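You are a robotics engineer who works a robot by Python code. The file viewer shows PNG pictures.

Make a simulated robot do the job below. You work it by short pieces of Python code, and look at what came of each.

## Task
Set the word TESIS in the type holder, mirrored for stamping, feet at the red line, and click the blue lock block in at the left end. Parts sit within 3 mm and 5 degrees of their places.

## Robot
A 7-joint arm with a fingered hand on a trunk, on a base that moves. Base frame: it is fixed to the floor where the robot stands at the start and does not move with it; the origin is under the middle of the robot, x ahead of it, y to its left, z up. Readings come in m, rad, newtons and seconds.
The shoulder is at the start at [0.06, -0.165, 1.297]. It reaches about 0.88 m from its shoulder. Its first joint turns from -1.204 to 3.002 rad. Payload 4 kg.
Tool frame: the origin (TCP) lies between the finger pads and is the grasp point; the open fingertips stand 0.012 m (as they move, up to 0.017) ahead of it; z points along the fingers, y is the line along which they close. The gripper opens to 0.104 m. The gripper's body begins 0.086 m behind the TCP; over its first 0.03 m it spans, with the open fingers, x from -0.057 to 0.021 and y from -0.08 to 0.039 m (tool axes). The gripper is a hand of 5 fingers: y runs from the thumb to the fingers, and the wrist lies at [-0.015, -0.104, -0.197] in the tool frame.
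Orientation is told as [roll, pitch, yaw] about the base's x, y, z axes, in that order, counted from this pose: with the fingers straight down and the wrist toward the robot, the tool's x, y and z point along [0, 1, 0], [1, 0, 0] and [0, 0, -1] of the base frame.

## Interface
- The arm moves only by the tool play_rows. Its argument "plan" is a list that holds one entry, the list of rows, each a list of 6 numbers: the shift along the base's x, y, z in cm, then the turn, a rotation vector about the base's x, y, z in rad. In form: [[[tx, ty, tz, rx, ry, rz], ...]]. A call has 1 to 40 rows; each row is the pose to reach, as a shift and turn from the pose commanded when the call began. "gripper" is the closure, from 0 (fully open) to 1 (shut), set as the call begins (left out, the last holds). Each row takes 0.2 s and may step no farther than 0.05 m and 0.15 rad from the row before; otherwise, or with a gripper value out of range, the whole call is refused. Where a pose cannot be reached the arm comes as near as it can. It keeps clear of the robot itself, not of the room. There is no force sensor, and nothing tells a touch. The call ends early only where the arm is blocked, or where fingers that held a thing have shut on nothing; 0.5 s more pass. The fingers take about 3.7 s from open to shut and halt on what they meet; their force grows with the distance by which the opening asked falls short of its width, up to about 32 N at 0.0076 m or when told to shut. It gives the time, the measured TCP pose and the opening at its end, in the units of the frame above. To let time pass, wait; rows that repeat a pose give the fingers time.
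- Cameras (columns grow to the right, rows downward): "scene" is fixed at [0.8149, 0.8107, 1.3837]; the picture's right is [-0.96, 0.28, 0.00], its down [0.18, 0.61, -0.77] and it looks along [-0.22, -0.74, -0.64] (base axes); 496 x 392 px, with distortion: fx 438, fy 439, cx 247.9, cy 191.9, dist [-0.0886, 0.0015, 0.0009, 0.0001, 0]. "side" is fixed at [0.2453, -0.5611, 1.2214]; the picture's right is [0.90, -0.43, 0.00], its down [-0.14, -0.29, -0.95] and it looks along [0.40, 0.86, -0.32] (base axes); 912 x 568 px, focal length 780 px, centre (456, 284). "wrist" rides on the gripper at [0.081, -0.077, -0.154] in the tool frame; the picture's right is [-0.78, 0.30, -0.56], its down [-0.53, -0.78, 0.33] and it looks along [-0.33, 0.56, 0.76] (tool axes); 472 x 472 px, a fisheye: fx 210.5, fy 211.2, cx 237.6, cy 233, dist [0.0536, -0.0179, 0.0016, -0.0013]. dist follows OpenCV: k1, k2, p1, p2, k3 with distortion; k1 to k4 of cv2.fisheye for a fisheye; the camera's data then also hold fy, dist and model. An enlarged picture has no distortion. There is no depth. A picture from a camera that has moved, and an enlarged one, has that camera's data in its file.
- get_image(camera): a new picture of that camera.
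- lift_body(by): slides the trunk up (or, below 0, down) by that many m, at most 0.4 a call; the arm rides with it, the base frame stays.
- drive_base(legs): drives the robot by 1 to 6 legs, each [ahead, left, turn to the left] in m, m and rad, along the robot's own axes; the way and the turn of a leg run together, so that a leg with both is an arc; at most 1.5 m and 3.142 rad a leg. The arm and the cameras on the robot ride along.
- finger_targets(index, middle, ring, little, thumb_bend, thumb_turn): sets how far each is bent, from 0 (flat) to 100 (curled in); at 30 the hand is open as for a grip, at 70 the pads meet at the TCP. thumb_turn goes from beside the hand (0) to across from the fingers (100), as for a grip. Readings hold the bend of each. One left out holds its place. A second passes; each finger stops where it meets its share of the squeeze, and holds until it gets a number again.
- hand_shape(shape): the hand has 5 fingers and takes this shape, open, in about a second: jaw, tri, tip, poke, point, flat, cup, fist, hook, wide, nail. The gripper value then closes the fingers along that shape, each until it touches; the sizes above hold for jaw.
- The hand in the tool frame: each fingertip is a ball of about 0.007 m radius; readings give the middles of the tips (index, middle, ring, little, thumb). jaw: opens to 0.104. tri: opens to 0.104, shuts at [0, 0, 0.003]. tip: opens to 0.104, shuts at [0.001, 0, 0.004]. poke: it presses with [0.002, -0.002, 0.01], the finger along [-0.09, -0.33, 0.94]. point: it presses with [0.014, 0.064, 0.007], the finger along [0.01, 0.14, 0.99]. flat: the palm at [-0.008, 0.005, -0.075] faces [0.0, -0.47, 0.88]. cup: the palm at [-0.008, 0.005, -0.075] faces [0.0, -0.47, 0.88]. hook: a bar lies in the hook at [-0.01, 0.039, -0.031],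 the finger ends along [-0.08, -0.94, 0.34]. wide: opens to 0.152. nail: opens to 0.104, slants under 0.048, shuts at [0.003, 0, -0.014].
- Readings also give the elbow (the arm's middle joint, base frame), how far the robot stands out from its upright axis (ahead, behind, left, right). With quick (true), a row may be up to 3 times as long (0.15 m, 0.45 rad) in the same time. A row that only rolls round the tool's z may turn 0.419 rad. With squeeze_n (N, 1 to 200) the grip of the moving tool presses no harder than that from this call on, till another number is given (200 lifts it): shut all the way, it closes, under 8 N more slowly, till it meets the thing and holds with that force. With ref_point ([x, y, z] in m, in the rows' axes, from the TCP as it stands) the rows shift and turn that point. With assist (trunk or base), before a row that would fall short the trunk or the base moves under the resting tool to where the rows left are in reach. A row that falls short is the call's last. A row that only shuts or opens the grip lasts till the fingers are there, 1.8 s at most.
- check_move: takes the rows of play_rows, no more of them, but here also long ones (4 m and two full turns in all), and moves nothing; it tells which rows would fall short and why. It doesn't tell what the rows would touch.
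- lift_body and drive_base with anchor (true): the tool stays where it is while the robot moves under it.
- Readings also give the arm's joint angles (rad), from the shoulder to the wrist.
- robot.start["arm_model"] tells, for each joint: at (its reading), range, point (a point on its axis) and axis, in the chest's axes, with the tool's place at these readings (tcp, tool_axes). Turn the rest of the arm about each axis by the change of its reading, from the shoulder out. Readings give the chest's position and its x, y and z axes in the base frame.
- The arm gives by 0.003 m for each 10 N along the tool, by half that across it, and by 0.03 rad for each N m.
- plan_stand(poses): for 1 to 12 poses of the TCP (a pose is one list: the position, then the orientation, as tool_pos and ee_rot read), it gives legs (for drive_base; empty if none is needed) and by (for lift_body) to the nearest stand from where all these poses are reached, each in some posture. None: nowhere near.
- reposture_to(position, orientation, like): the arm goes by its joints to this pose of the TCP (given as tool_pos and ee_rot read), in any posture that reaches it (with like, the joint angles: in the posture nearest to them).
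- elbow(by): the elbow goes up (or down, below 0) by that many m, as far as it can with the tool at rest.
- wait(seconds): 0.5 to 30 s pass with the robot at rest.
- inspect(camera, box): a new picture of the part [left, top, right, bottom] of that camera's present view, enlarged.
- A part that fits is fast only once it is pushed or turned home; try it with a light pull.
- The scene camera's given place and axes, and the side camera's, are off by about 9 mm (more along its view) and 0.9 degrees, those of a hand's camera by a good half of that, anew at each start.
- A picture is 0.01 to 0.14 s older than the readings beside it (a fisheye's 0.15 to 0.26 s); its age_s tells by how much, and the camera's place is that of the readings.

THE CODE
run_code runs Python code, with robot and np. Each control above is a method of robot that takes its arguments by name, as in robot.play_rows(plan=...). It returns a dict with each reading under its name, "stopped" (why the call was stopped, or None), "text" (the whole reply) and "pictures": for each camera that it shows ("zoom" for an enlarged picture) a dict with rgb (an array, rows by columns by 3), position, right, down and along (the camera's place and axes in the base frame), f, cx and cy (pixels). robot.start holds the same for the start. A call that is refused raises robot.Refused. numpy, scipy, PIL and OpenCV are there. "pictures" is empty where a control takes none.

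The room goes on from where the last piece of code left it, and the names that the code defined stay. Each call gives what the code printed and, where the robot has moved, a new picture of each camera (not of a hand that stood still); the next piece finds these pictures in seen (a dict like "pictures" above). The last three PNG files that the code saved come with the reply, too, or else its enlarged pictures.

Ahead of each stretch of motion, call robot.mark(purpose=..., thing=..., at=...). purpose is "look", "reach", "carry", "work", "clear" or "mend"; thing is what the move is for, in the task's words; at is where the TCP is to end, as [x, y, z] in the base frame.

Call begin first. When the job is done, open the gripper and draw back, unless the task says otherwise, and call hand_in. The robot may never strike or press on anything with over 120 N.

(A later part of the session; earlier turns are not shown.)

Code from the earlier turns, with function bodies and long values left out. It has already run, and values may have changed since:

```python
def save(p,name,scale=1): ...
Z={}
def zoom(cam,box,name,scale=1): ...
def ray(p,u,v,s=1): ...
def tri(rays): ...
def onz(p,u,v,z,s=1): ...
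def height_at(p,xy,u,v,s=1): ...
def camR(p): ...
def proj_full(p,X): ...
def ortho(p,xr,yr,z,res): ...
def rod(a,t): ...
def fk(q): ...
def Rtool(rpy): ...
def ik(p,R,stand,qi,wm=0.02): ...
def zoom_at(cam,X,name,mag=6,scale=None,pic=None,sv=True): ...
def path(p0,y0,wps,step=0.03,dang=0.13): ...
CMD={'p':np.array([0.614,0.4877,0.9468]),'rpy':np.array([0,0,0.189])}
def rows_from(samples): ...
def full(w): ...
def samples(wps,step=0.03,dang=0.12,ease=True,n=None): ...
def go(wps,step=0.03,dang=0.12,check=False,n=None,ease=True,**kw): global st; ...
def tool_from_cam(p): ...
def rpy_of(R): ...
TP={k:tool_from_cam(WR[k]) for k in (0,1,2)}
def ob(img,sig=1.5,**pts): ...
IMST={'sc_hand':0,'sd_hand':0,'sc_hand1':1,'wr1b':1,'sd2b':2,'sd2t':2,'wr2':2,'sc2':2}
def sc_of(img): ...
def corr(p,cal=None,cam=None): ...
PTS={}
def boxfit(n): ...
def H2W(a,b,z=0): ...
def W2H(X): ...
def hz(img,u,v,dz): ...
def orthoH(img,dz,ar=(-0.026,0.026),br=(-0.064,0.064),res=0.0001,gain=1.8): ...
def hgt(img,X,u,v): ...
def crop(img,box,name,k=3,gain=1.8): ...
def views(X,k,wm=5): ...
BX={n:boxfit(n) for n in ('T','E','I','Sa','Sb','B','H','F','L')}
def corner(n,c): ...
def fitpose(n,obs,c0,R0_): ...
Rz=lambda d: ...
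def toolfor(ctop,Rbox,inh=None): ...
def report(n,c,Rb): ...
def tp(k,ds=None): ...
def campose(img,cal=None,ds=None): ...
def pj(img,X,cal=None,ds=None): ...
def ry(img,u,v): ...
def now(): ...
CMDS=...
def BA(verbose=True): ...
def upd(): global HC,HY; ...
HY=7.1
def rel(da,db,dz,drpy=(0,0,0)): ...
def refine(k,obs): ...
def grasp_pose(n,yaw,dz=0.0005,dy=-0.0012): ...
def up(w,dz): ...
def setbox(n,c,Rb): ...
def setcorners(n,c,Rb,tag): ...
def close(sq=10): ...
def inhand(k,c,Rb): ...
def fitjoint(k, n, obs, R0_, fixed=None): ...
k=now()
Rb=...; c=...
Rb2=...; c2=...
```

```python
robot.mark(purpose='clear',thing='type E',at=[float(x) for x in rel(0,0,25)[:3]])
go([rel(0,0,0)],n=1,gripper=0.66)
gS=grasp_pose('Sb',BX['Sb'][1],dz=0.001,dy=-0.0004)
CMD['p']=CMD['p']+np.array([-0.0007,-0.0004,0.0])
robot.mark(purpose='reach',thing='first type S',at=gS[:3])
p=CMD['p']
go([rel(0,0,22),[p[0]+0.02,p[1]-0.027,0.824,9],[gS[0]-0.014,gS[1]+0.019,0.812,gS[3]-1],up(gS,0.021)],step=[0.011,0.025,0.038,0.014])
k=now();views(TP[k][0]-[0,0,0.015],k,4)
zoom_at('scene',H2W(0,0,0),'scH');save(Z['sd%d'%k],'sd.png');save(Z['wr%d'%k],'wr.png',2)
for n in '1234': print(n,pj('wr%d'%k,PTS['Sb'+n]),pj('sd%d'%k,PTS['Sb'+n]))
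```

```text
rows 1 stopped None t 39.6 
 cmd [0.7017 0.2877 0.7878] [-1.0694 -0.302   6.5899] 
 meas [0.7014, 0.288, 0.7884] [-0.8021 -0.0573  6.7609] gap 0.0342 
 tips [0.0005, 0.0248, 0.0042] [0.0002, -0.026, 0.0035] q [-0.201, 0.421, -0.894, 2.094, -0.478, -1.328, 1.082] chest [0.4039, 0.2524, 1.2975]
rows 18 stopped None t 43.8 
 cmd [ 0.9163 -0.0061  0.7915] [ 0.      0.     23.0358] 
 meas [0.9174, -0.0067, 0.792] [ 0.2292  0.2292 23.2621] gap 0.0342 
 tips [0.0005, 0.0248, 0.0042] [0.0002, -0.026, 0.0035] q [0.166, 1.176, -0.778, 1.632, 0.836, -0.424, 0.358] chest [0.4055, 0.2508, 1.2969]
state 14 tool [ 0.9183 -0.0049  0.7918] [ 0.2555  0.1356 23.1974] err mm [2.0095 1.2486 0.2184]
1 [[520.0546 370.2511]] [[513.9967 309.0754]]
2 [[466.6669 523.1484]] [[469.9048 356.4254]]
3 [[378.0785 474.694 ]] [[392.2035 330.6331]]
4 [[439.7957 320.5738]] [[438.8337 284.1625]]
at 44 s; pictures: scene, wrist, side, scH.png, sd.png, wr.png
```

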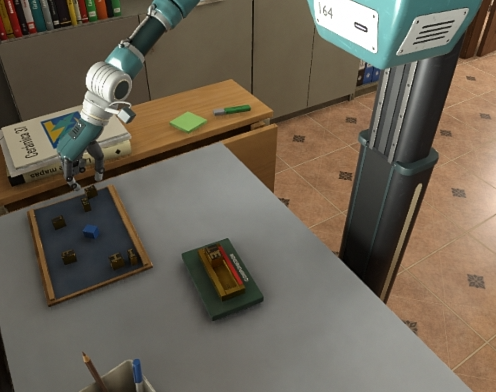

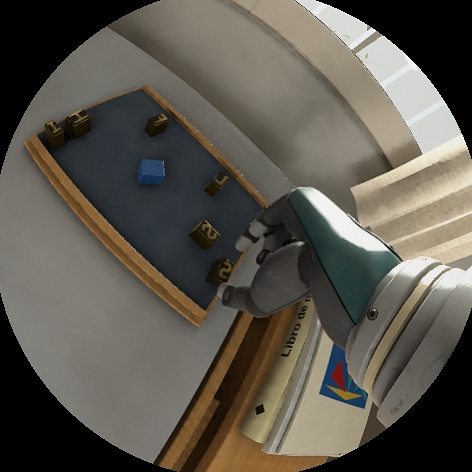

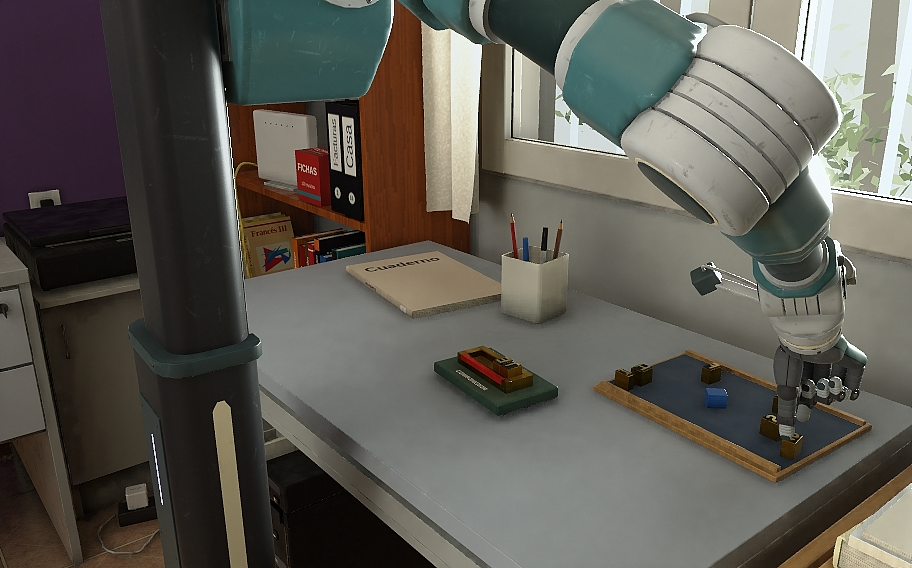

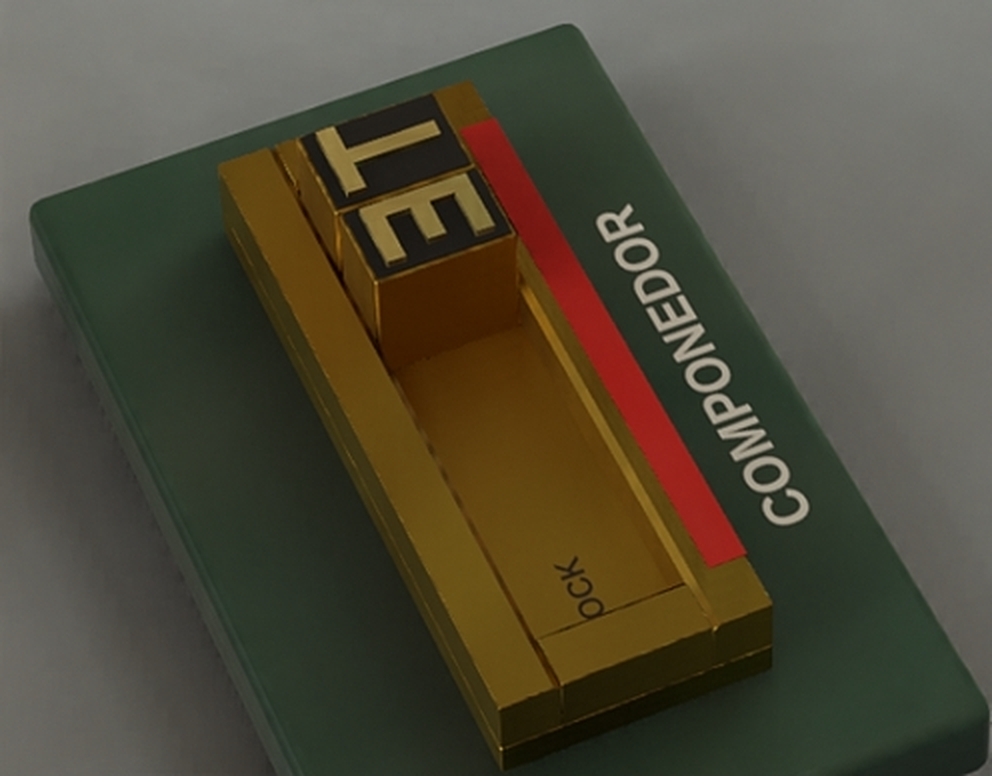

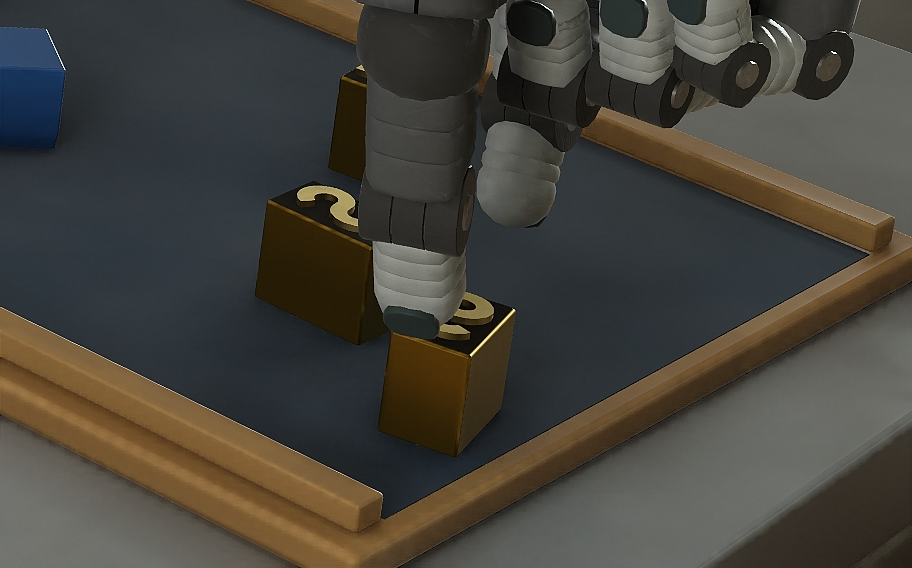

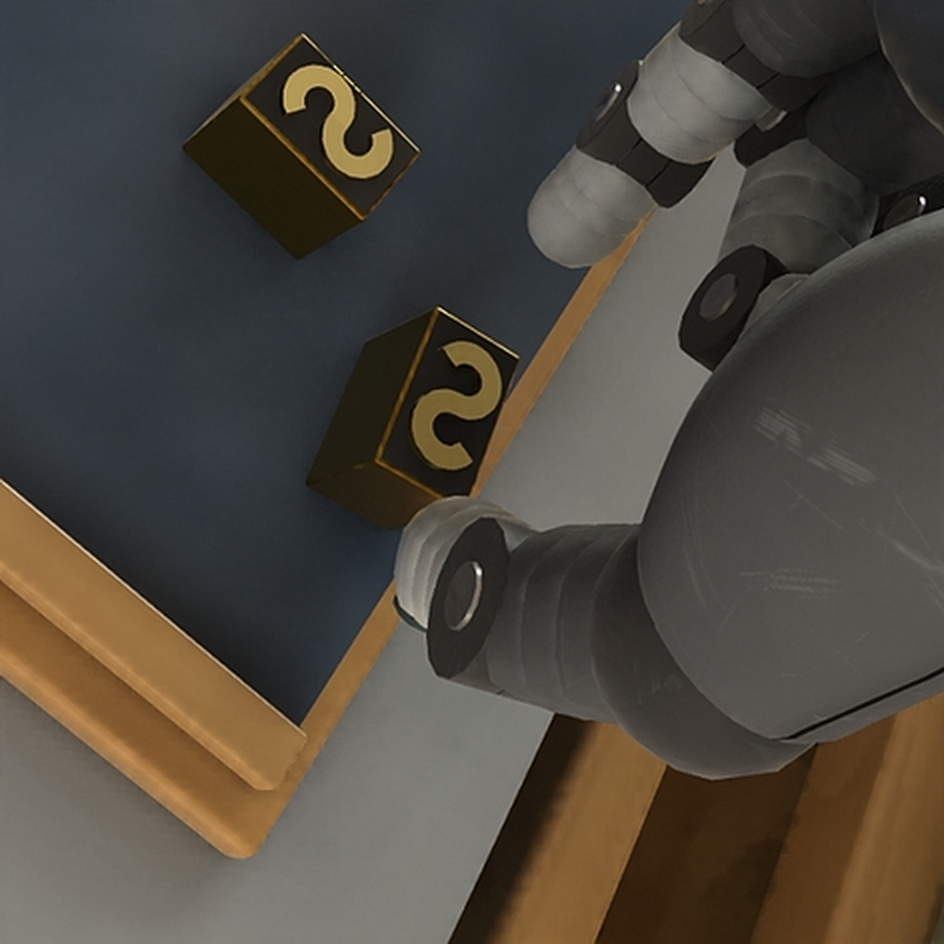

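```python
refine(14,{'wr14':dict(Sb4=(438,307),Sb1=(519,357),Sb3=(379,460),Sa4=(303,33),Sa1=(421,151),Sa2=(364,220),Sa3=(241,97))})
print('E',[hz('scH',*uv,0.012) for uv in [(343,215),(479,168),(514,233),(377,281)]])
print('T',[hz('scH',*uv,0.012) for uv in [(297,139),(433,93),(472,164),(336,211)]])
def sync(k,f=1.0):
    e=TP[k][0]-CMDS[k][0];CMD['p']=CMD['p']+f*e
sync(14,0.7)
go([up(gS,0.013),gS],step=0.006)
k=now();views(TP[k][0]-[0,0,0.005],k,4)
```

```text
state 14 [ 0.9173 -0.0064  0.7914] [ 0.2276  0.1469 23.1804] vs cmd [ 0.9777 -0.2382 -0.1032] res 1.24
E [array([ 11.3873, -29.9171,  12.    ]), array([-11.9112, -30.0025,  12.    ]), array([-11.657 , -15.0118,  12.    ]), array([ 11.5616, -14.9443,  12.    ])]
T [array([ 12.1768, -48.1128,  12.    ]), array([-11.3881, -48.1728,  12.    ]), array([-11.2254, -31.2652,  12.    ]), array([ 12.0847, -31.1677,  12.    ])]
rows 4 stopped None t 45.5 
 cmd [ 0.9163 -0.0061  0.7705] [ 0.      0.     23.0358] 
 meas [0.9165, -0.0057, 0.7726] [ 0.1146  0.2292 23.2621] gap 0.0342 
 tips [0.0005, 0.0248, 0.0042] [0.0002, -0.026, 0.0035] q [0.159, 1.134, -0.787, 1.583, 0.815, -0.4, 0.344] chest [0.4055, 0.2508, 1.2969]
state 15 tool [ 0.9151 -0.0035  0.771 ] [ 0.2858  0.1419 23.1958] err mm [-1.1396  2.6138  0.4674]
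at 46 s; pictures: scene, wrist, side, sc15.png, sd15.png, wr15.png
```

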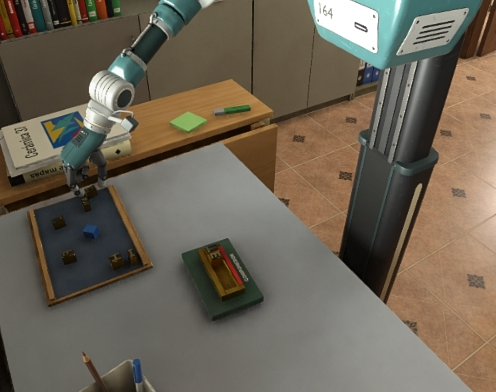

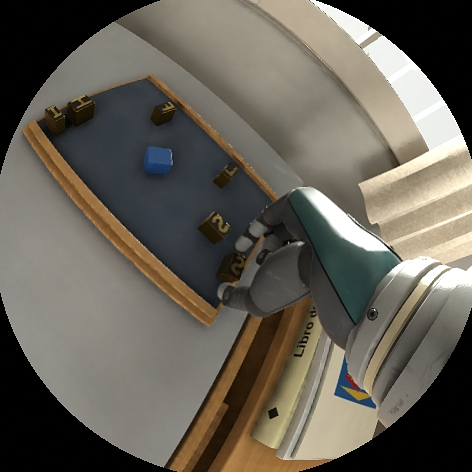

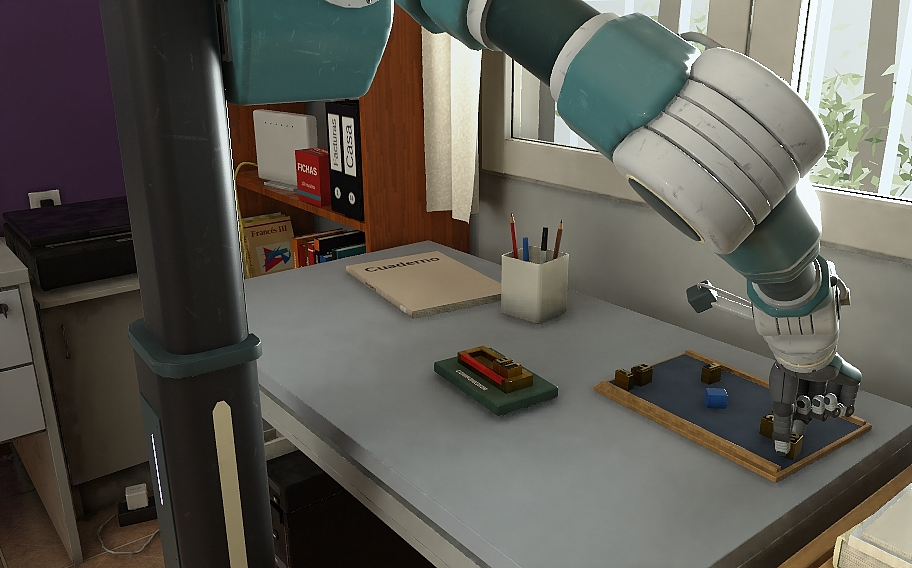

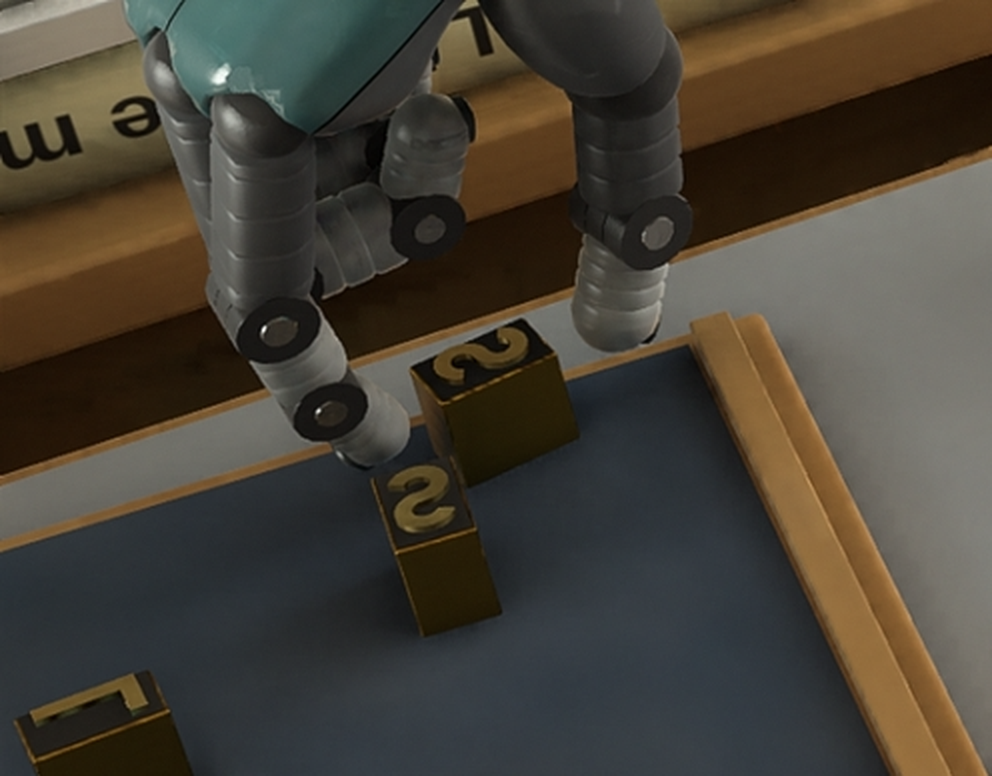

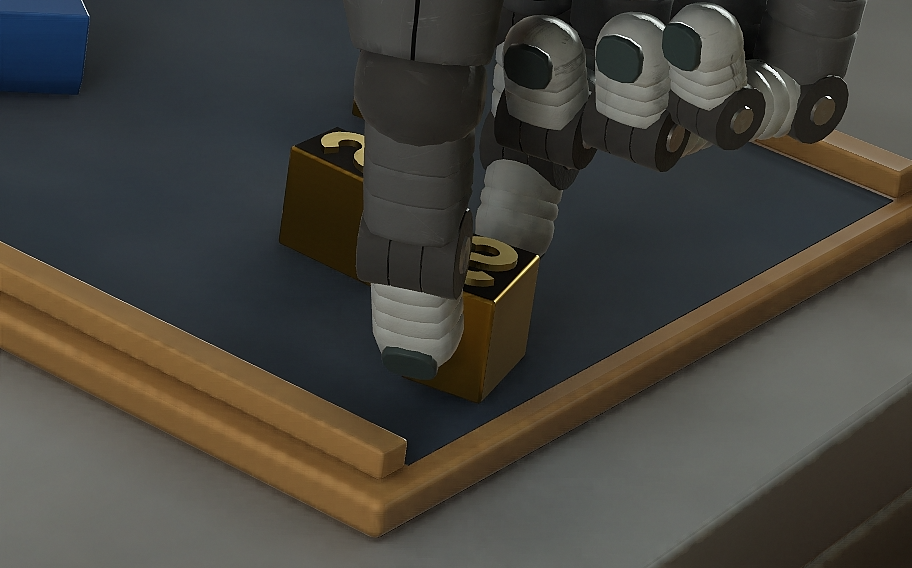

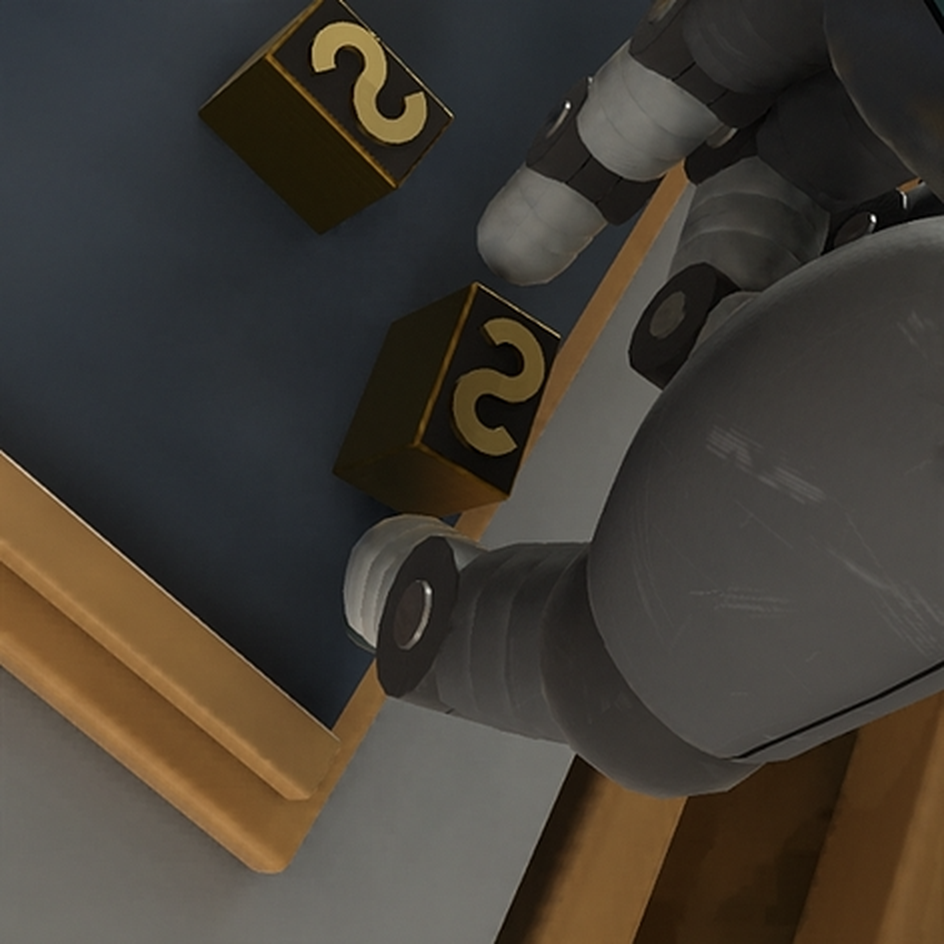

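```python
refine(15,{'wr15':dict(Sb4=(474,282),Sb1=(561,337),Sb3=(416,445),Sb2=(510,497),Sa1=(453,116),Sa2=(399,188),Sa3=(268,55))})
t,R=TP[15];d=R.T@(BX['Sb'][0]-t);print(d*1000)
if abs(d[0])<0.0013 and d[2]<0.0017:
    close();k=now();views(TP[k][0]-[0,0,0.005],k,4)
```

```text
state 15 [ 0.915  -0.0058  0.7719] [ 0.2552  0.1477 23.2161] vs cmd [-1.2888  0.2746  1.3805] res 1.8
[-0.7723  1.4823  2.3733]
at 46 s; pictures: none, as the robot has not moved
```

```python
def nudge(k,dt):
    p=CMD['p']+TP[k][1]@(np.array(dt)/1000);return list(p)+list(np.degrees(CMD['rpy']))
go([nudge(15,[-0.6,0.9,1.7])],n=1)
close();k=now();views(TP[k][0]-[0,0,0.005],k,4)
```

```text
rows 1 stopped None t 46.1 
 cmd [ 0.9173 -0.0063  0.7688] [ 0.      0.     23.0358] 
 meas [0.9164, -0.0063, 0.769] [ 0.1146  0.2292 23.2621] gap 0.0342 
 tips [0.0005, 0.0248, 0.0042] [0.0002, -0.026, 0.0035] q [0.162, 1.129, -0.792, 1.573, 0.82, -0.396, 0.335] chest [0.4055, 0.2509, 1.2969]
rows 1 stopped None t 47.6 
 cmd [ 0.9173 -0.0063  0.7688] [ 0.      0.     23.0358] 
 meas [0.9163, -0.0063, 0.7688] [ 0.1146  0.2292 23.2621] gap 0.0176 
 tips [-0.0001, 0.0158, 0.0041] [0.0, -0.0187, 0.0028] q [0.162, 1.129, -0.791, 1.573, 0.819, -0.396, 0.335] chest [0.4055, 0.2508, 1.2969]
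state 16 tool [ 0.9162 -0.0043  0.7696] [ 0.2559 -0.0119 23.3119] err mm [-1.0956  2.0013  0.7195]
at 48 s; pictures: scene, wrist, side, sc16.png, sd16.png, wr16.png
```

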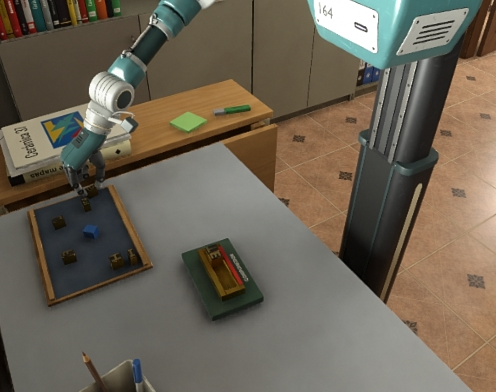

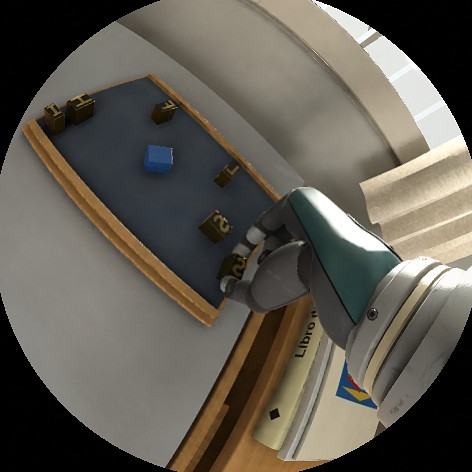

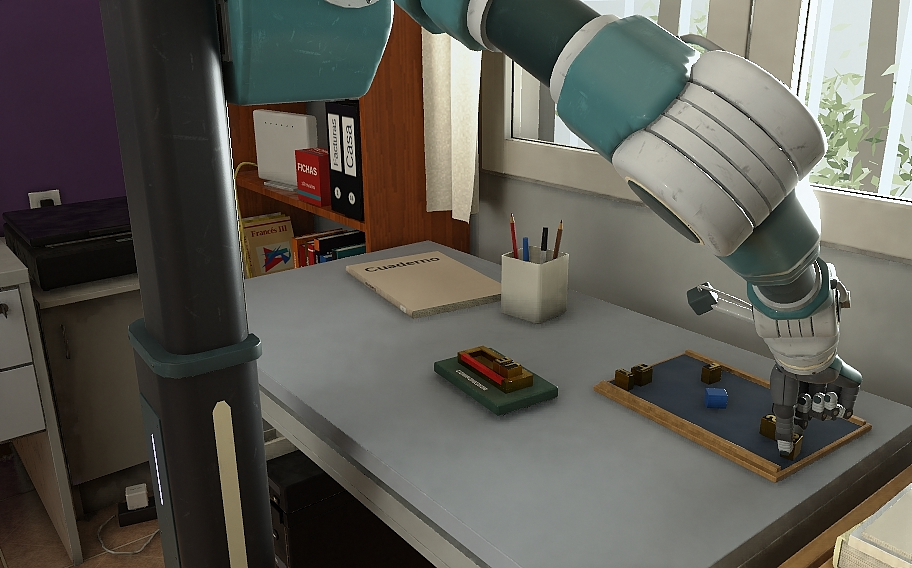

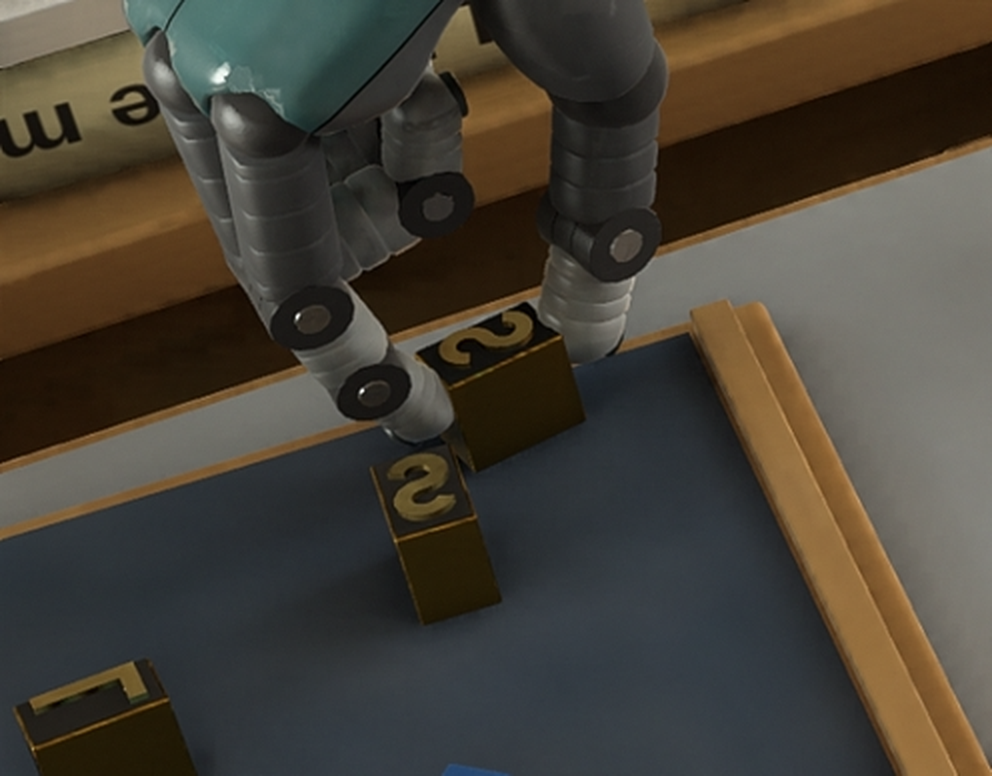

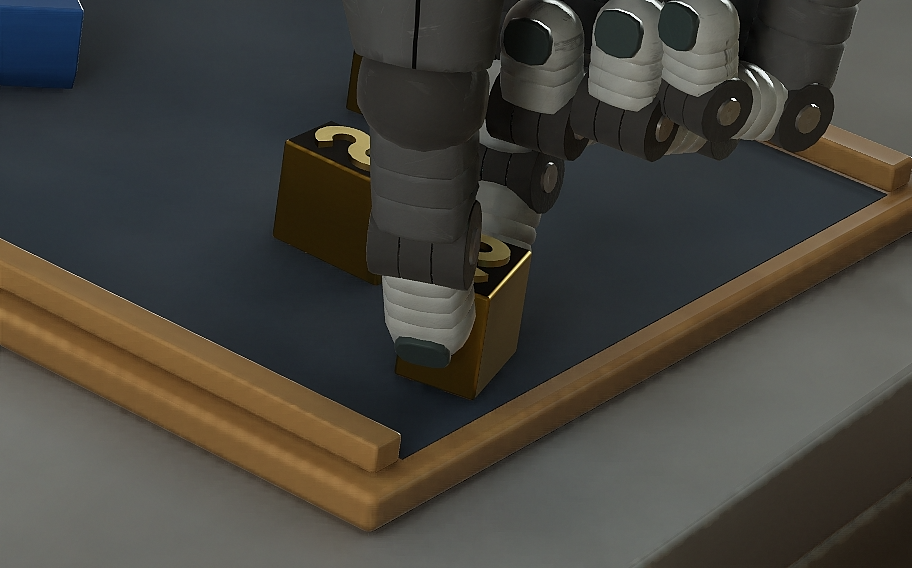

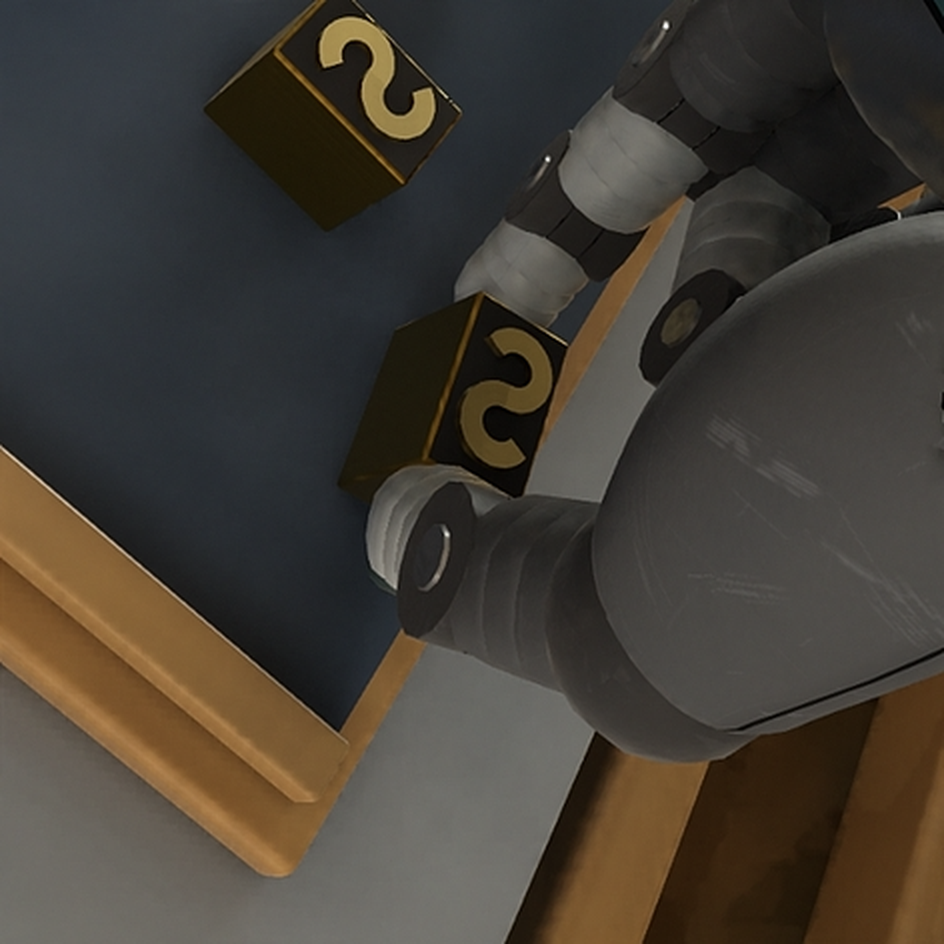

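```python
c,Rb=fitjoint(16,'Sb',{'wr16':dict(t4=(481,293),t1=(568,346),t3=(426,459),b3=(337,485)),'sd16':dict(t1=(531,251),t2=(488,298),b2=(474,400),b3=(395,373)),'sc16':dict(t2=(528,302),t3=(561,335),t4=(449,388),b3=(585,420))},Rz(23),{'wr16':dict(Sa1=(463,112),Sa2=(407,185),Sa3=(275,49))})
INH=inhand(16,c,Rb)
tw=toolfor(H2W(0.0003,-0.002,0.022+0.003),Rz(HY));print(tw)
robot.mark(purpose='carry',thing='first type S',at=[float(x) for x in toolfor(H2W(0,-0.0073,0.012),Rz(HY))[:3]])
def carry(tw,dang=0.12):
    p=CMD['p'];y=np.degrees(CMD['rpy'][2]);u=np.array(tw[:2])-p[:2];u/=np.linalg.norm(u);dy=tw[5]-y
    go([rel(0,0,28),[p[0]+0.03*u[0],p[1]+0.03*u[1],0.82,y+0.1*dy],[tw[0]-0.015*u[0],tw[1]-0.015*u[1],0.831,tw[3],tw[4],tw[5]-0.04*dy],up(tw,0.016),tw],step=[0.011,0.025,0.036,0.013,0.007],dang=dang)
carry(tw)
k=now()
def hviews(k):
    views(TP[k][0]-[0,0,0.012],k,4)
    zoom_at('wrist',(TP[k][0]+H2W(0,0.059))/2,'wr%d'%k,3.6)
hviews(k)
```

```text
Sb top centre [ 0.9156 -0.0068  0.7697] rpy [ 0.2578  0.0724 24.1861] res 1.21 tool vs cmd [-1.3305  0.5615  0.1418]
in hand [-0.7466 -0.7819 -0.7118]
[np.float64(0.6994346062547079), np.float64(0.308498939375183), np.float64(0.7998756863074045), np.float64(-0.1381329224023917), np.float64(-0.02361907582761268), np.float64(6.3689299824192815)]
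rows 22 stopped None t 53.1 
 cmd [0.6994 0.3085 0.7999] [-0.1381 -0.0236  6.3689] 
 meas [0.6987, 0.309, 0.7994] [0.0573 0.1146 6.8182] gap 0.0168 
 tips [-0.0005, 0.0155, 0.0035] [0.001, -0.0181, 0.0025] q [-0.155, 0.387, -0.946, 2.096, -0.476, -1.382, 1.098] chest [0.4036, 0.2524, 1.2986]
state 17 tool [0.6981 0.3098 0.7996] [-0.0255 -0.1084  6.5456] err mm [-1.3812  1.3275 -0.2944]
at 53 s; pictures: scene, wrist, side, sc17.png, sd17.png, wr17.png
```

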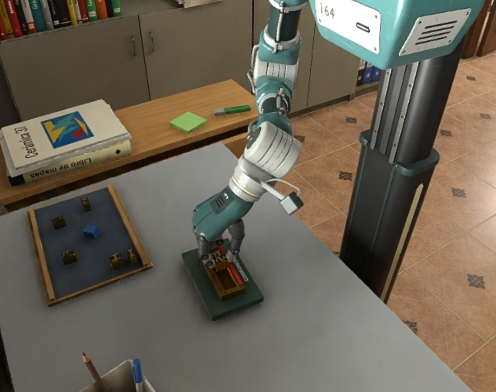

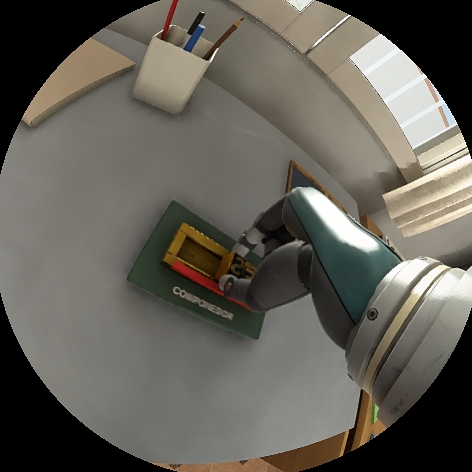

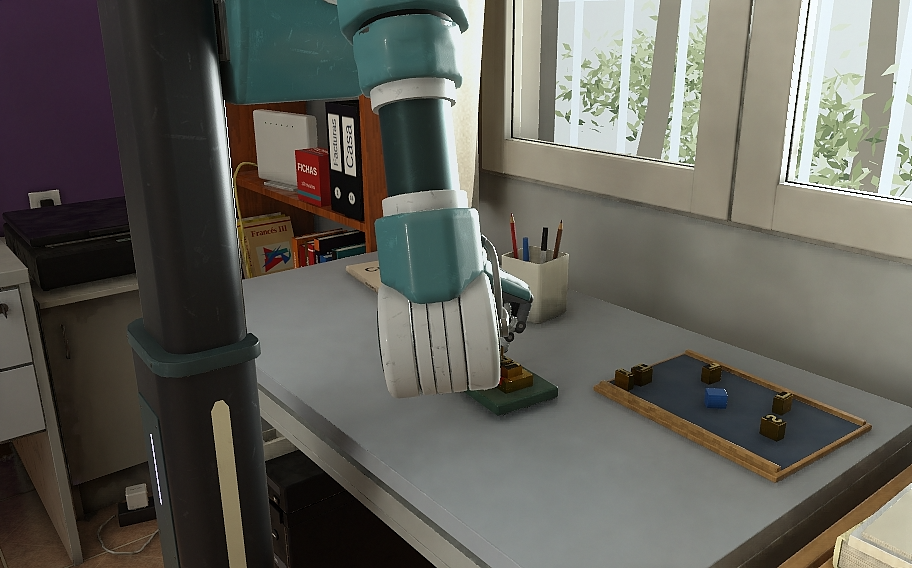

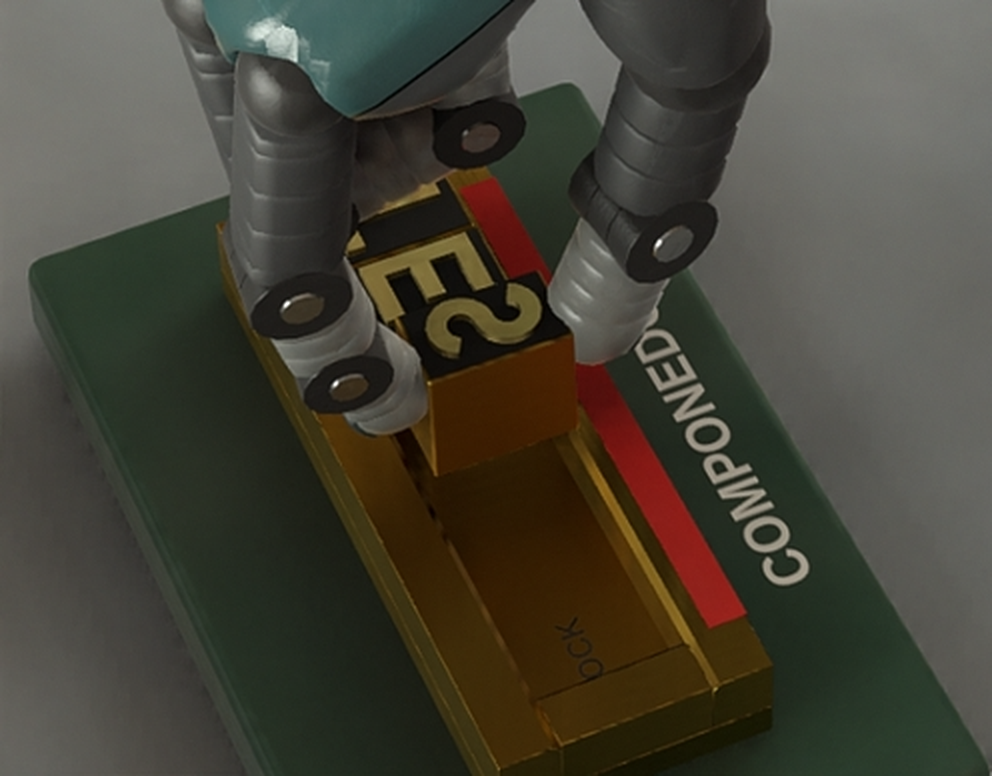

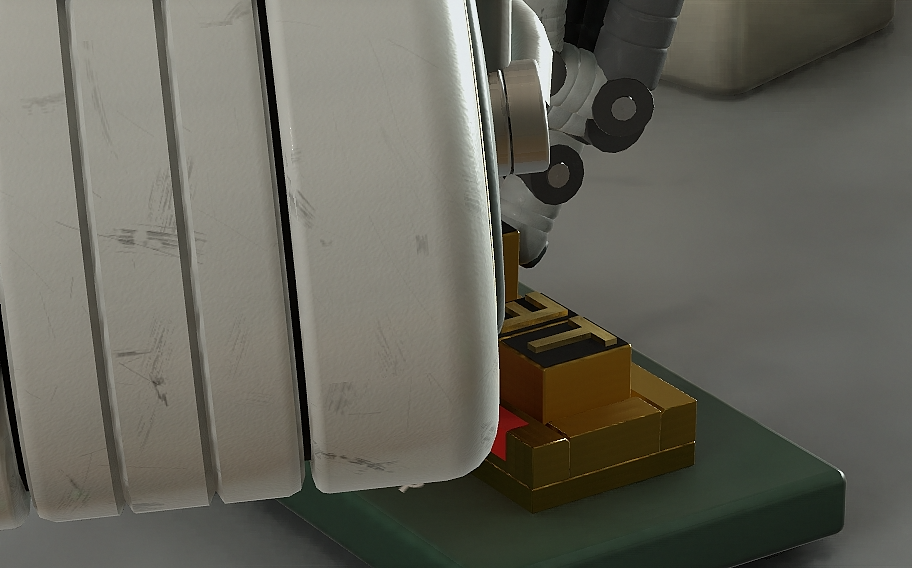

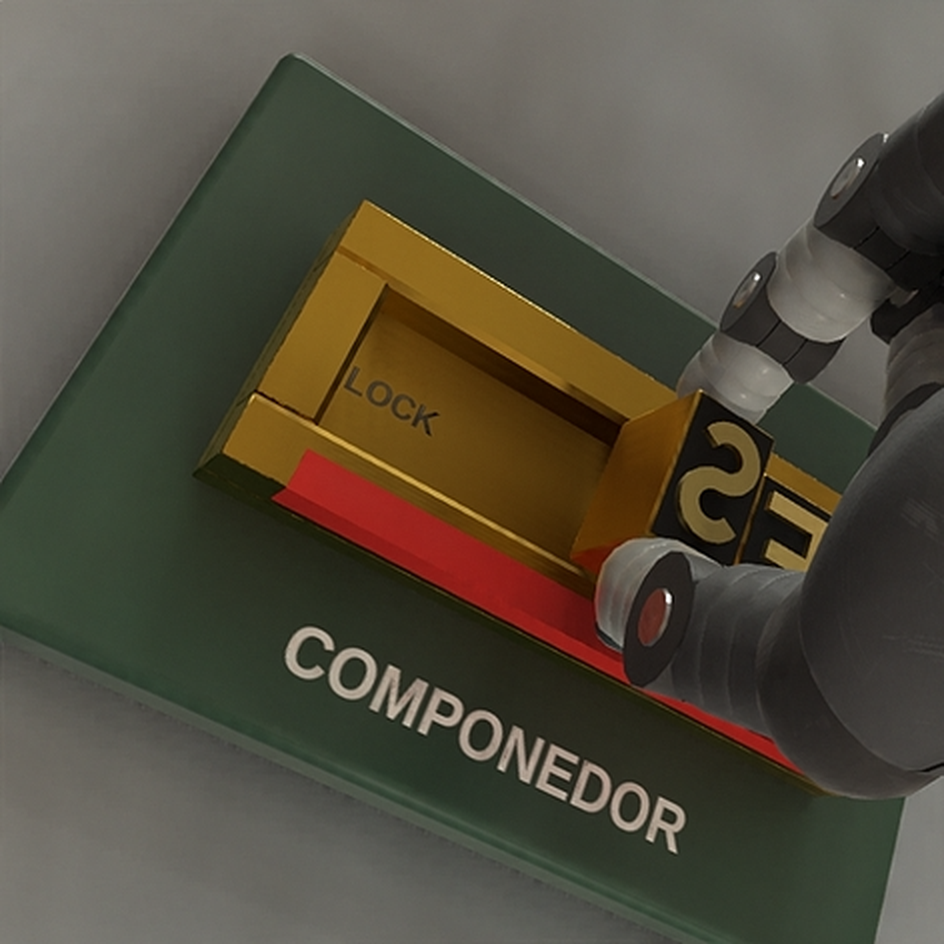

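```python
c,Rb=fitjoint(17,'Sb',{'wr17':dict(t4=(699,389),t1=(775,437),t3=(649,535),b3=(569,558),b4=(622,424)),'sd17':dict(t1=(520,232)),'sc17':dict(t2=(538,271),t3=(573,333),t4=(431,381),b3=(579,426),b4=(438,477))},Rz(HY),{'wr17':dict(hD=(365,200),hC=(220,452),r3=(307,450),r4=(285,487),hCb=(191,475))})
report('Sb',c,Rb);INH=inhand(17,c,Rb)
```

```text
Sb top centre [0.6971 0.3094 0.8003] rpy [1.637  0.1852 6.9379] res 1.21 tool vs cmd [-1.9454  0.6796  0.3865]
top [-1.0958 -0.1132 24.6734] bottom [-1.1636  0.5012  3.1823] rpy in holder [ 1.637   0.1852 -0.1621]
in hand [ 0.2344 -0.3429 -0.0007]
at 53 s; pictures: none, as the robot has not moved
```

```python
dr=(-1.0,0,0.1)
go([rel(1.25,-1.0,-1.5,dr),rel(1.25,-3.0,-10,dr),rel(1.25,-7.1,-11.6,dr)],step=[0.0015,0.003,0.002])
k=now();hviews(k)
```

```text
rows 7 stopped None t 54.9 
 cmd [0.7016 0.3016 0.7883] [-1.1381 -0.0236  6.4689] 
 meas [0.7005, 0.302, 0.7885] [-0.974   0.0573  6.8182] gap 0.0165 
 tips [-0.0005, 0.0155, 0.0035] [0.0014, -0.0188, 0.0027] q [-0.147, 0.4, -0.948, 2.068, -0.473, -1.37, 1.108] chest [0.4031, 0.253, 1.2973]
state 18 tool [0.7011 0.3024 0.7883] [-1.0933  0.1045  6.7181] err mm [-0.4136  0.7804  0.0622]
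at 55 s; pictures: scene, wrist, side, sc18.png, sd18.png, wr18.png
```

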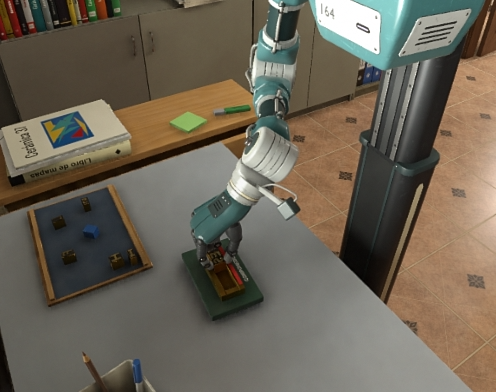

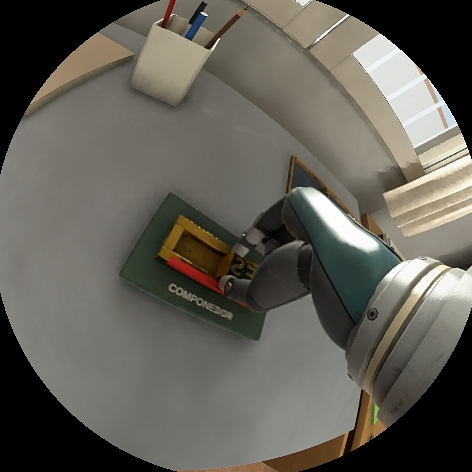

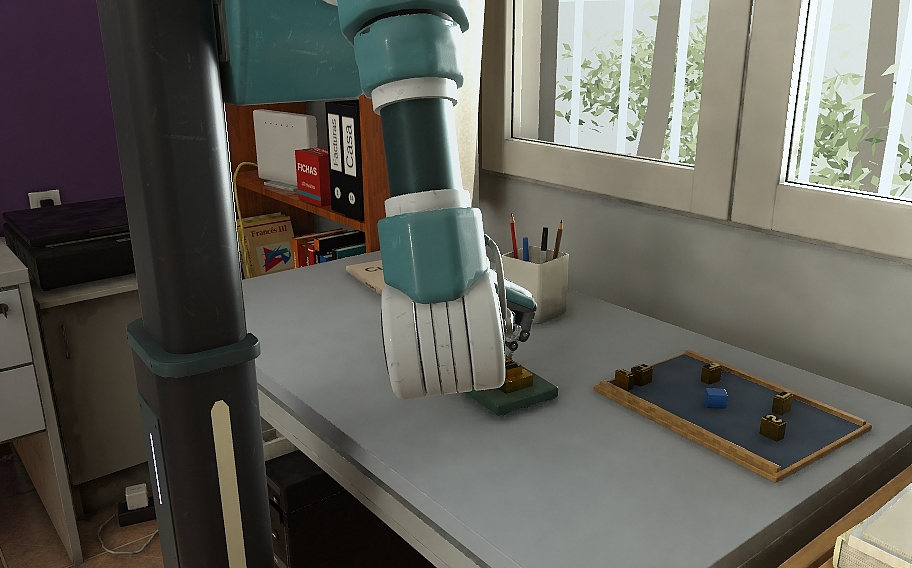

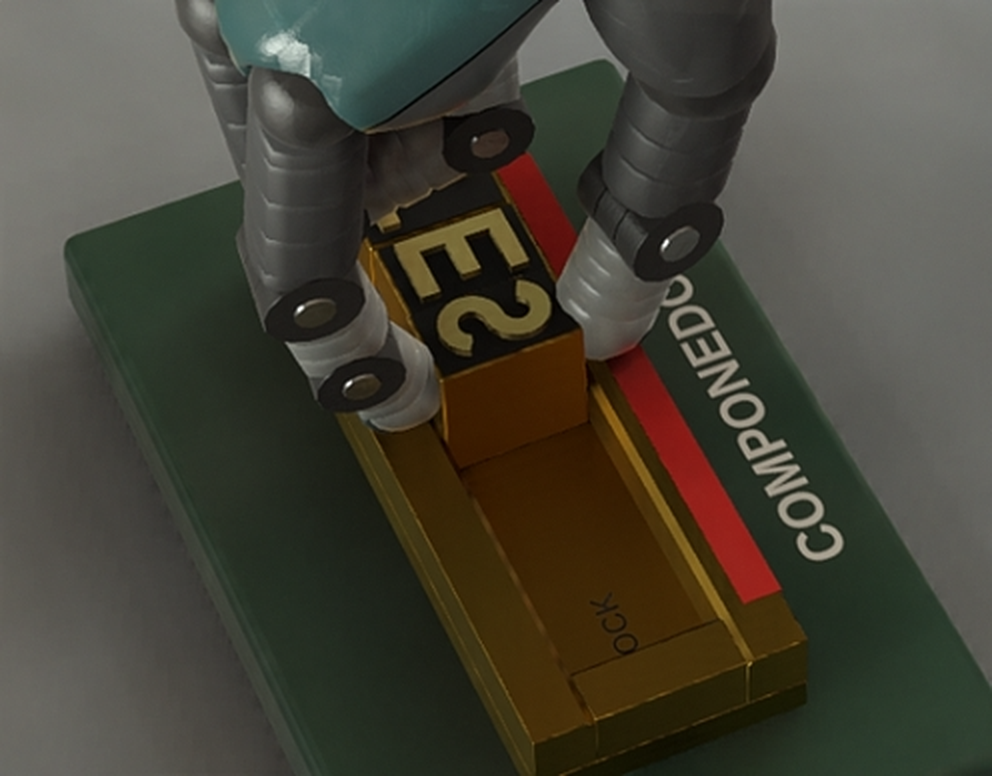

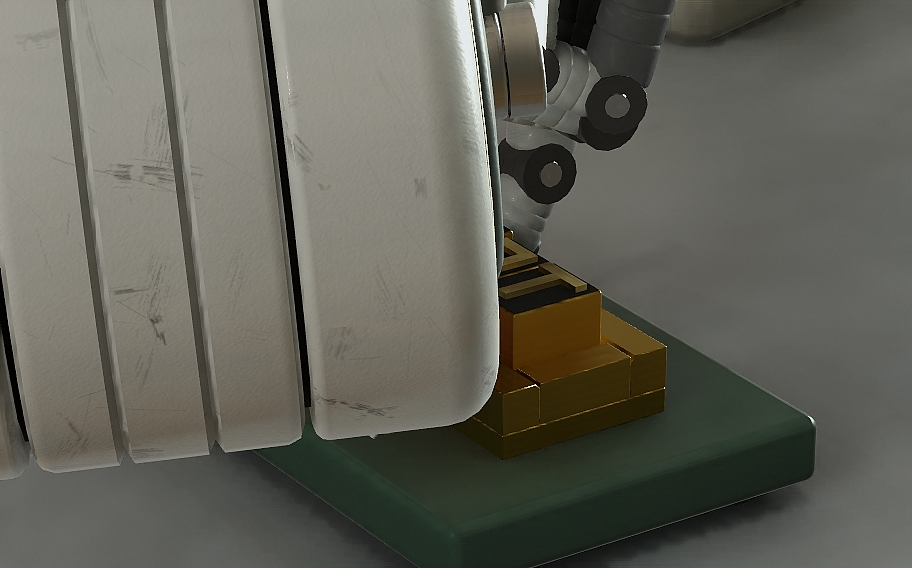

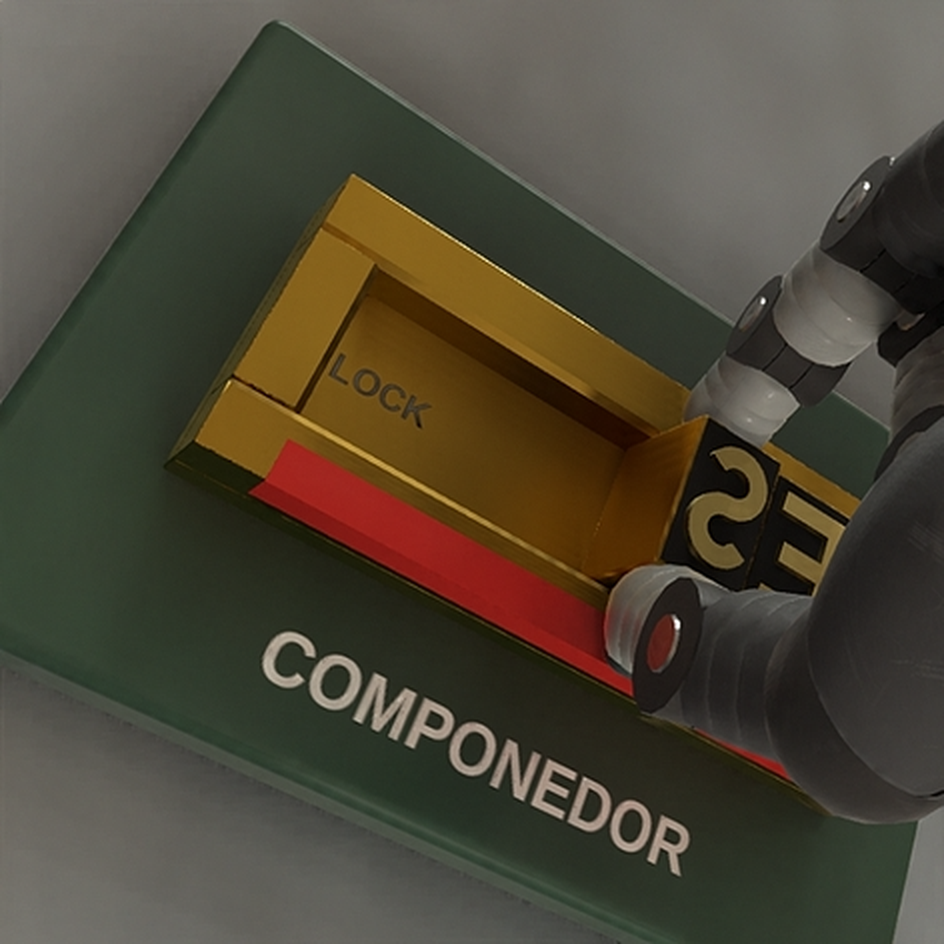

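```python
c,Rb=fitjoint(18,'Sb',{'wr18':dict(t4=(706,416),t1=(782,463),t3=(657,562)),'sd18':dict(t1=(513,232)),'sc18':dict(t3=(581,328),t4=(442,377),b3=(589,421))},Rz(HY),{'wr18':dict(hD=(353,174),hC=(193,443),r3=(289,439),r4=(264,480),hCb=(165,466))})
report('Sb',c,Rb)
assert abs(W2H(c)[1]+0.0073)<0.0009 and W2H(c)[2]<0.0145
def release(thing):
    robot.mark(purpose='clear',thing=thing,at=[float(x) for x in rel(0,0,25)[:3]])
    go([rel(0,0,0)],n=1,gripper=0.66)
def reach(g,thing,dang=0.12):
    robot.mark(purpose='reach',thing=thing,at=[float(x) for x in g[:3]])
    p=CMD['p'];y=np.degrees(CMD['rpy'][2]);u=np.array(g[:2])-p[:2];u/=np.linalg.norm(u);dy=g[3]-y
    go([rel(0,0,22),[p[0]+0.03*u[0],p[1]+0.03*u[1],0.824,y+0.12*dy],[g[0]-0.02*u[0],g[1]-0.02*u[1],0.812,g[3]-0.07*dy],up(g,0.021)],step=[0.011,0.025,0.038,0.014],dang=dang)
release('first type S')
gI=grasp_pose('I',BX['I'][1]+90,dz=0.0,dy=-0.0002)
reach(gI,'type I')
k=now();views(TP[k][0]-[0,0,0.015],k,4)
zoom_at('scene',H2W(0,0,0),'scH');save(Z['sd%d'%k],'sd.png');save(Z['wr%d'%k],'wr.png',2)
for n in '1234': print(n,pj('wr%d'%k,PTS['I'+n]),pj('sd%d'%k,PTS['I'+n]))
```

```text
Sb top centre [0.6997 0.3026 0.7891] rpy [1.7408 0.1292 7.561 ] res 1.7 tool vs cmd [-1.192   1.2799  0.9212]
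top [ 0.619  -7.1202 13.4899] bottom [ 0.5653 -6.4675 -8.0001] rpy in holder [1.7408 0.1292 0.461 ]
rows 1 stopped None t 56.6 
 cmd [0.7016 0.3016 0.7883] [-1.1381 -0.0236  6.4689] 
 meas [0.7022, 0.3029, 0.7887] [-0.974   0.0573  6.8182] gap 0.0321 
 tips [-0.0004, 0.0253, 0.005] [-0.0004, -0.0267, 0.0035] q [-0.147, 0.4, -0.948, 2.068, -0.473, -1.37, 1.108] chest [0.4035, 0.2529, 1.2973]
rows 22 stopped None t 61.5 
 cmd [0.85   0.218  0.7906] [  0.       0.     101.5965] 
 meas [0.8503, 0.2177, 0.7921] [  0.      -0.1146 101.7   ] gap 0.0321 
 tips [-0.0004, 0.0253, 0.005] [-0.0004, -0.0267, 0.0035] q [0.688, 0.845, -1.262, 1.562, 1.635, -0.85, -1.197] chest [0.4055, 0.2525, 1.2967]
state 19 tool [0.8499 0.218  0.792 ] [ -0.0741  -0.1805 101.531 ] err mm [-0.0161 -0.0077  1.472 ]
1 [[460.6287 502.9405]] [[512.8382 317.6134]]
2 [[390.2594 461.1363]] [[476.4072 330.8006]]
3 [[446.6249 312.4929]] [[399.2233 295.9326]]
4 [[512.9231 354.5056]] [[435.6734 282.8107]]
at 62 s; pictures: scene, wrist, side, scH.png, sd.png, wr.png
```

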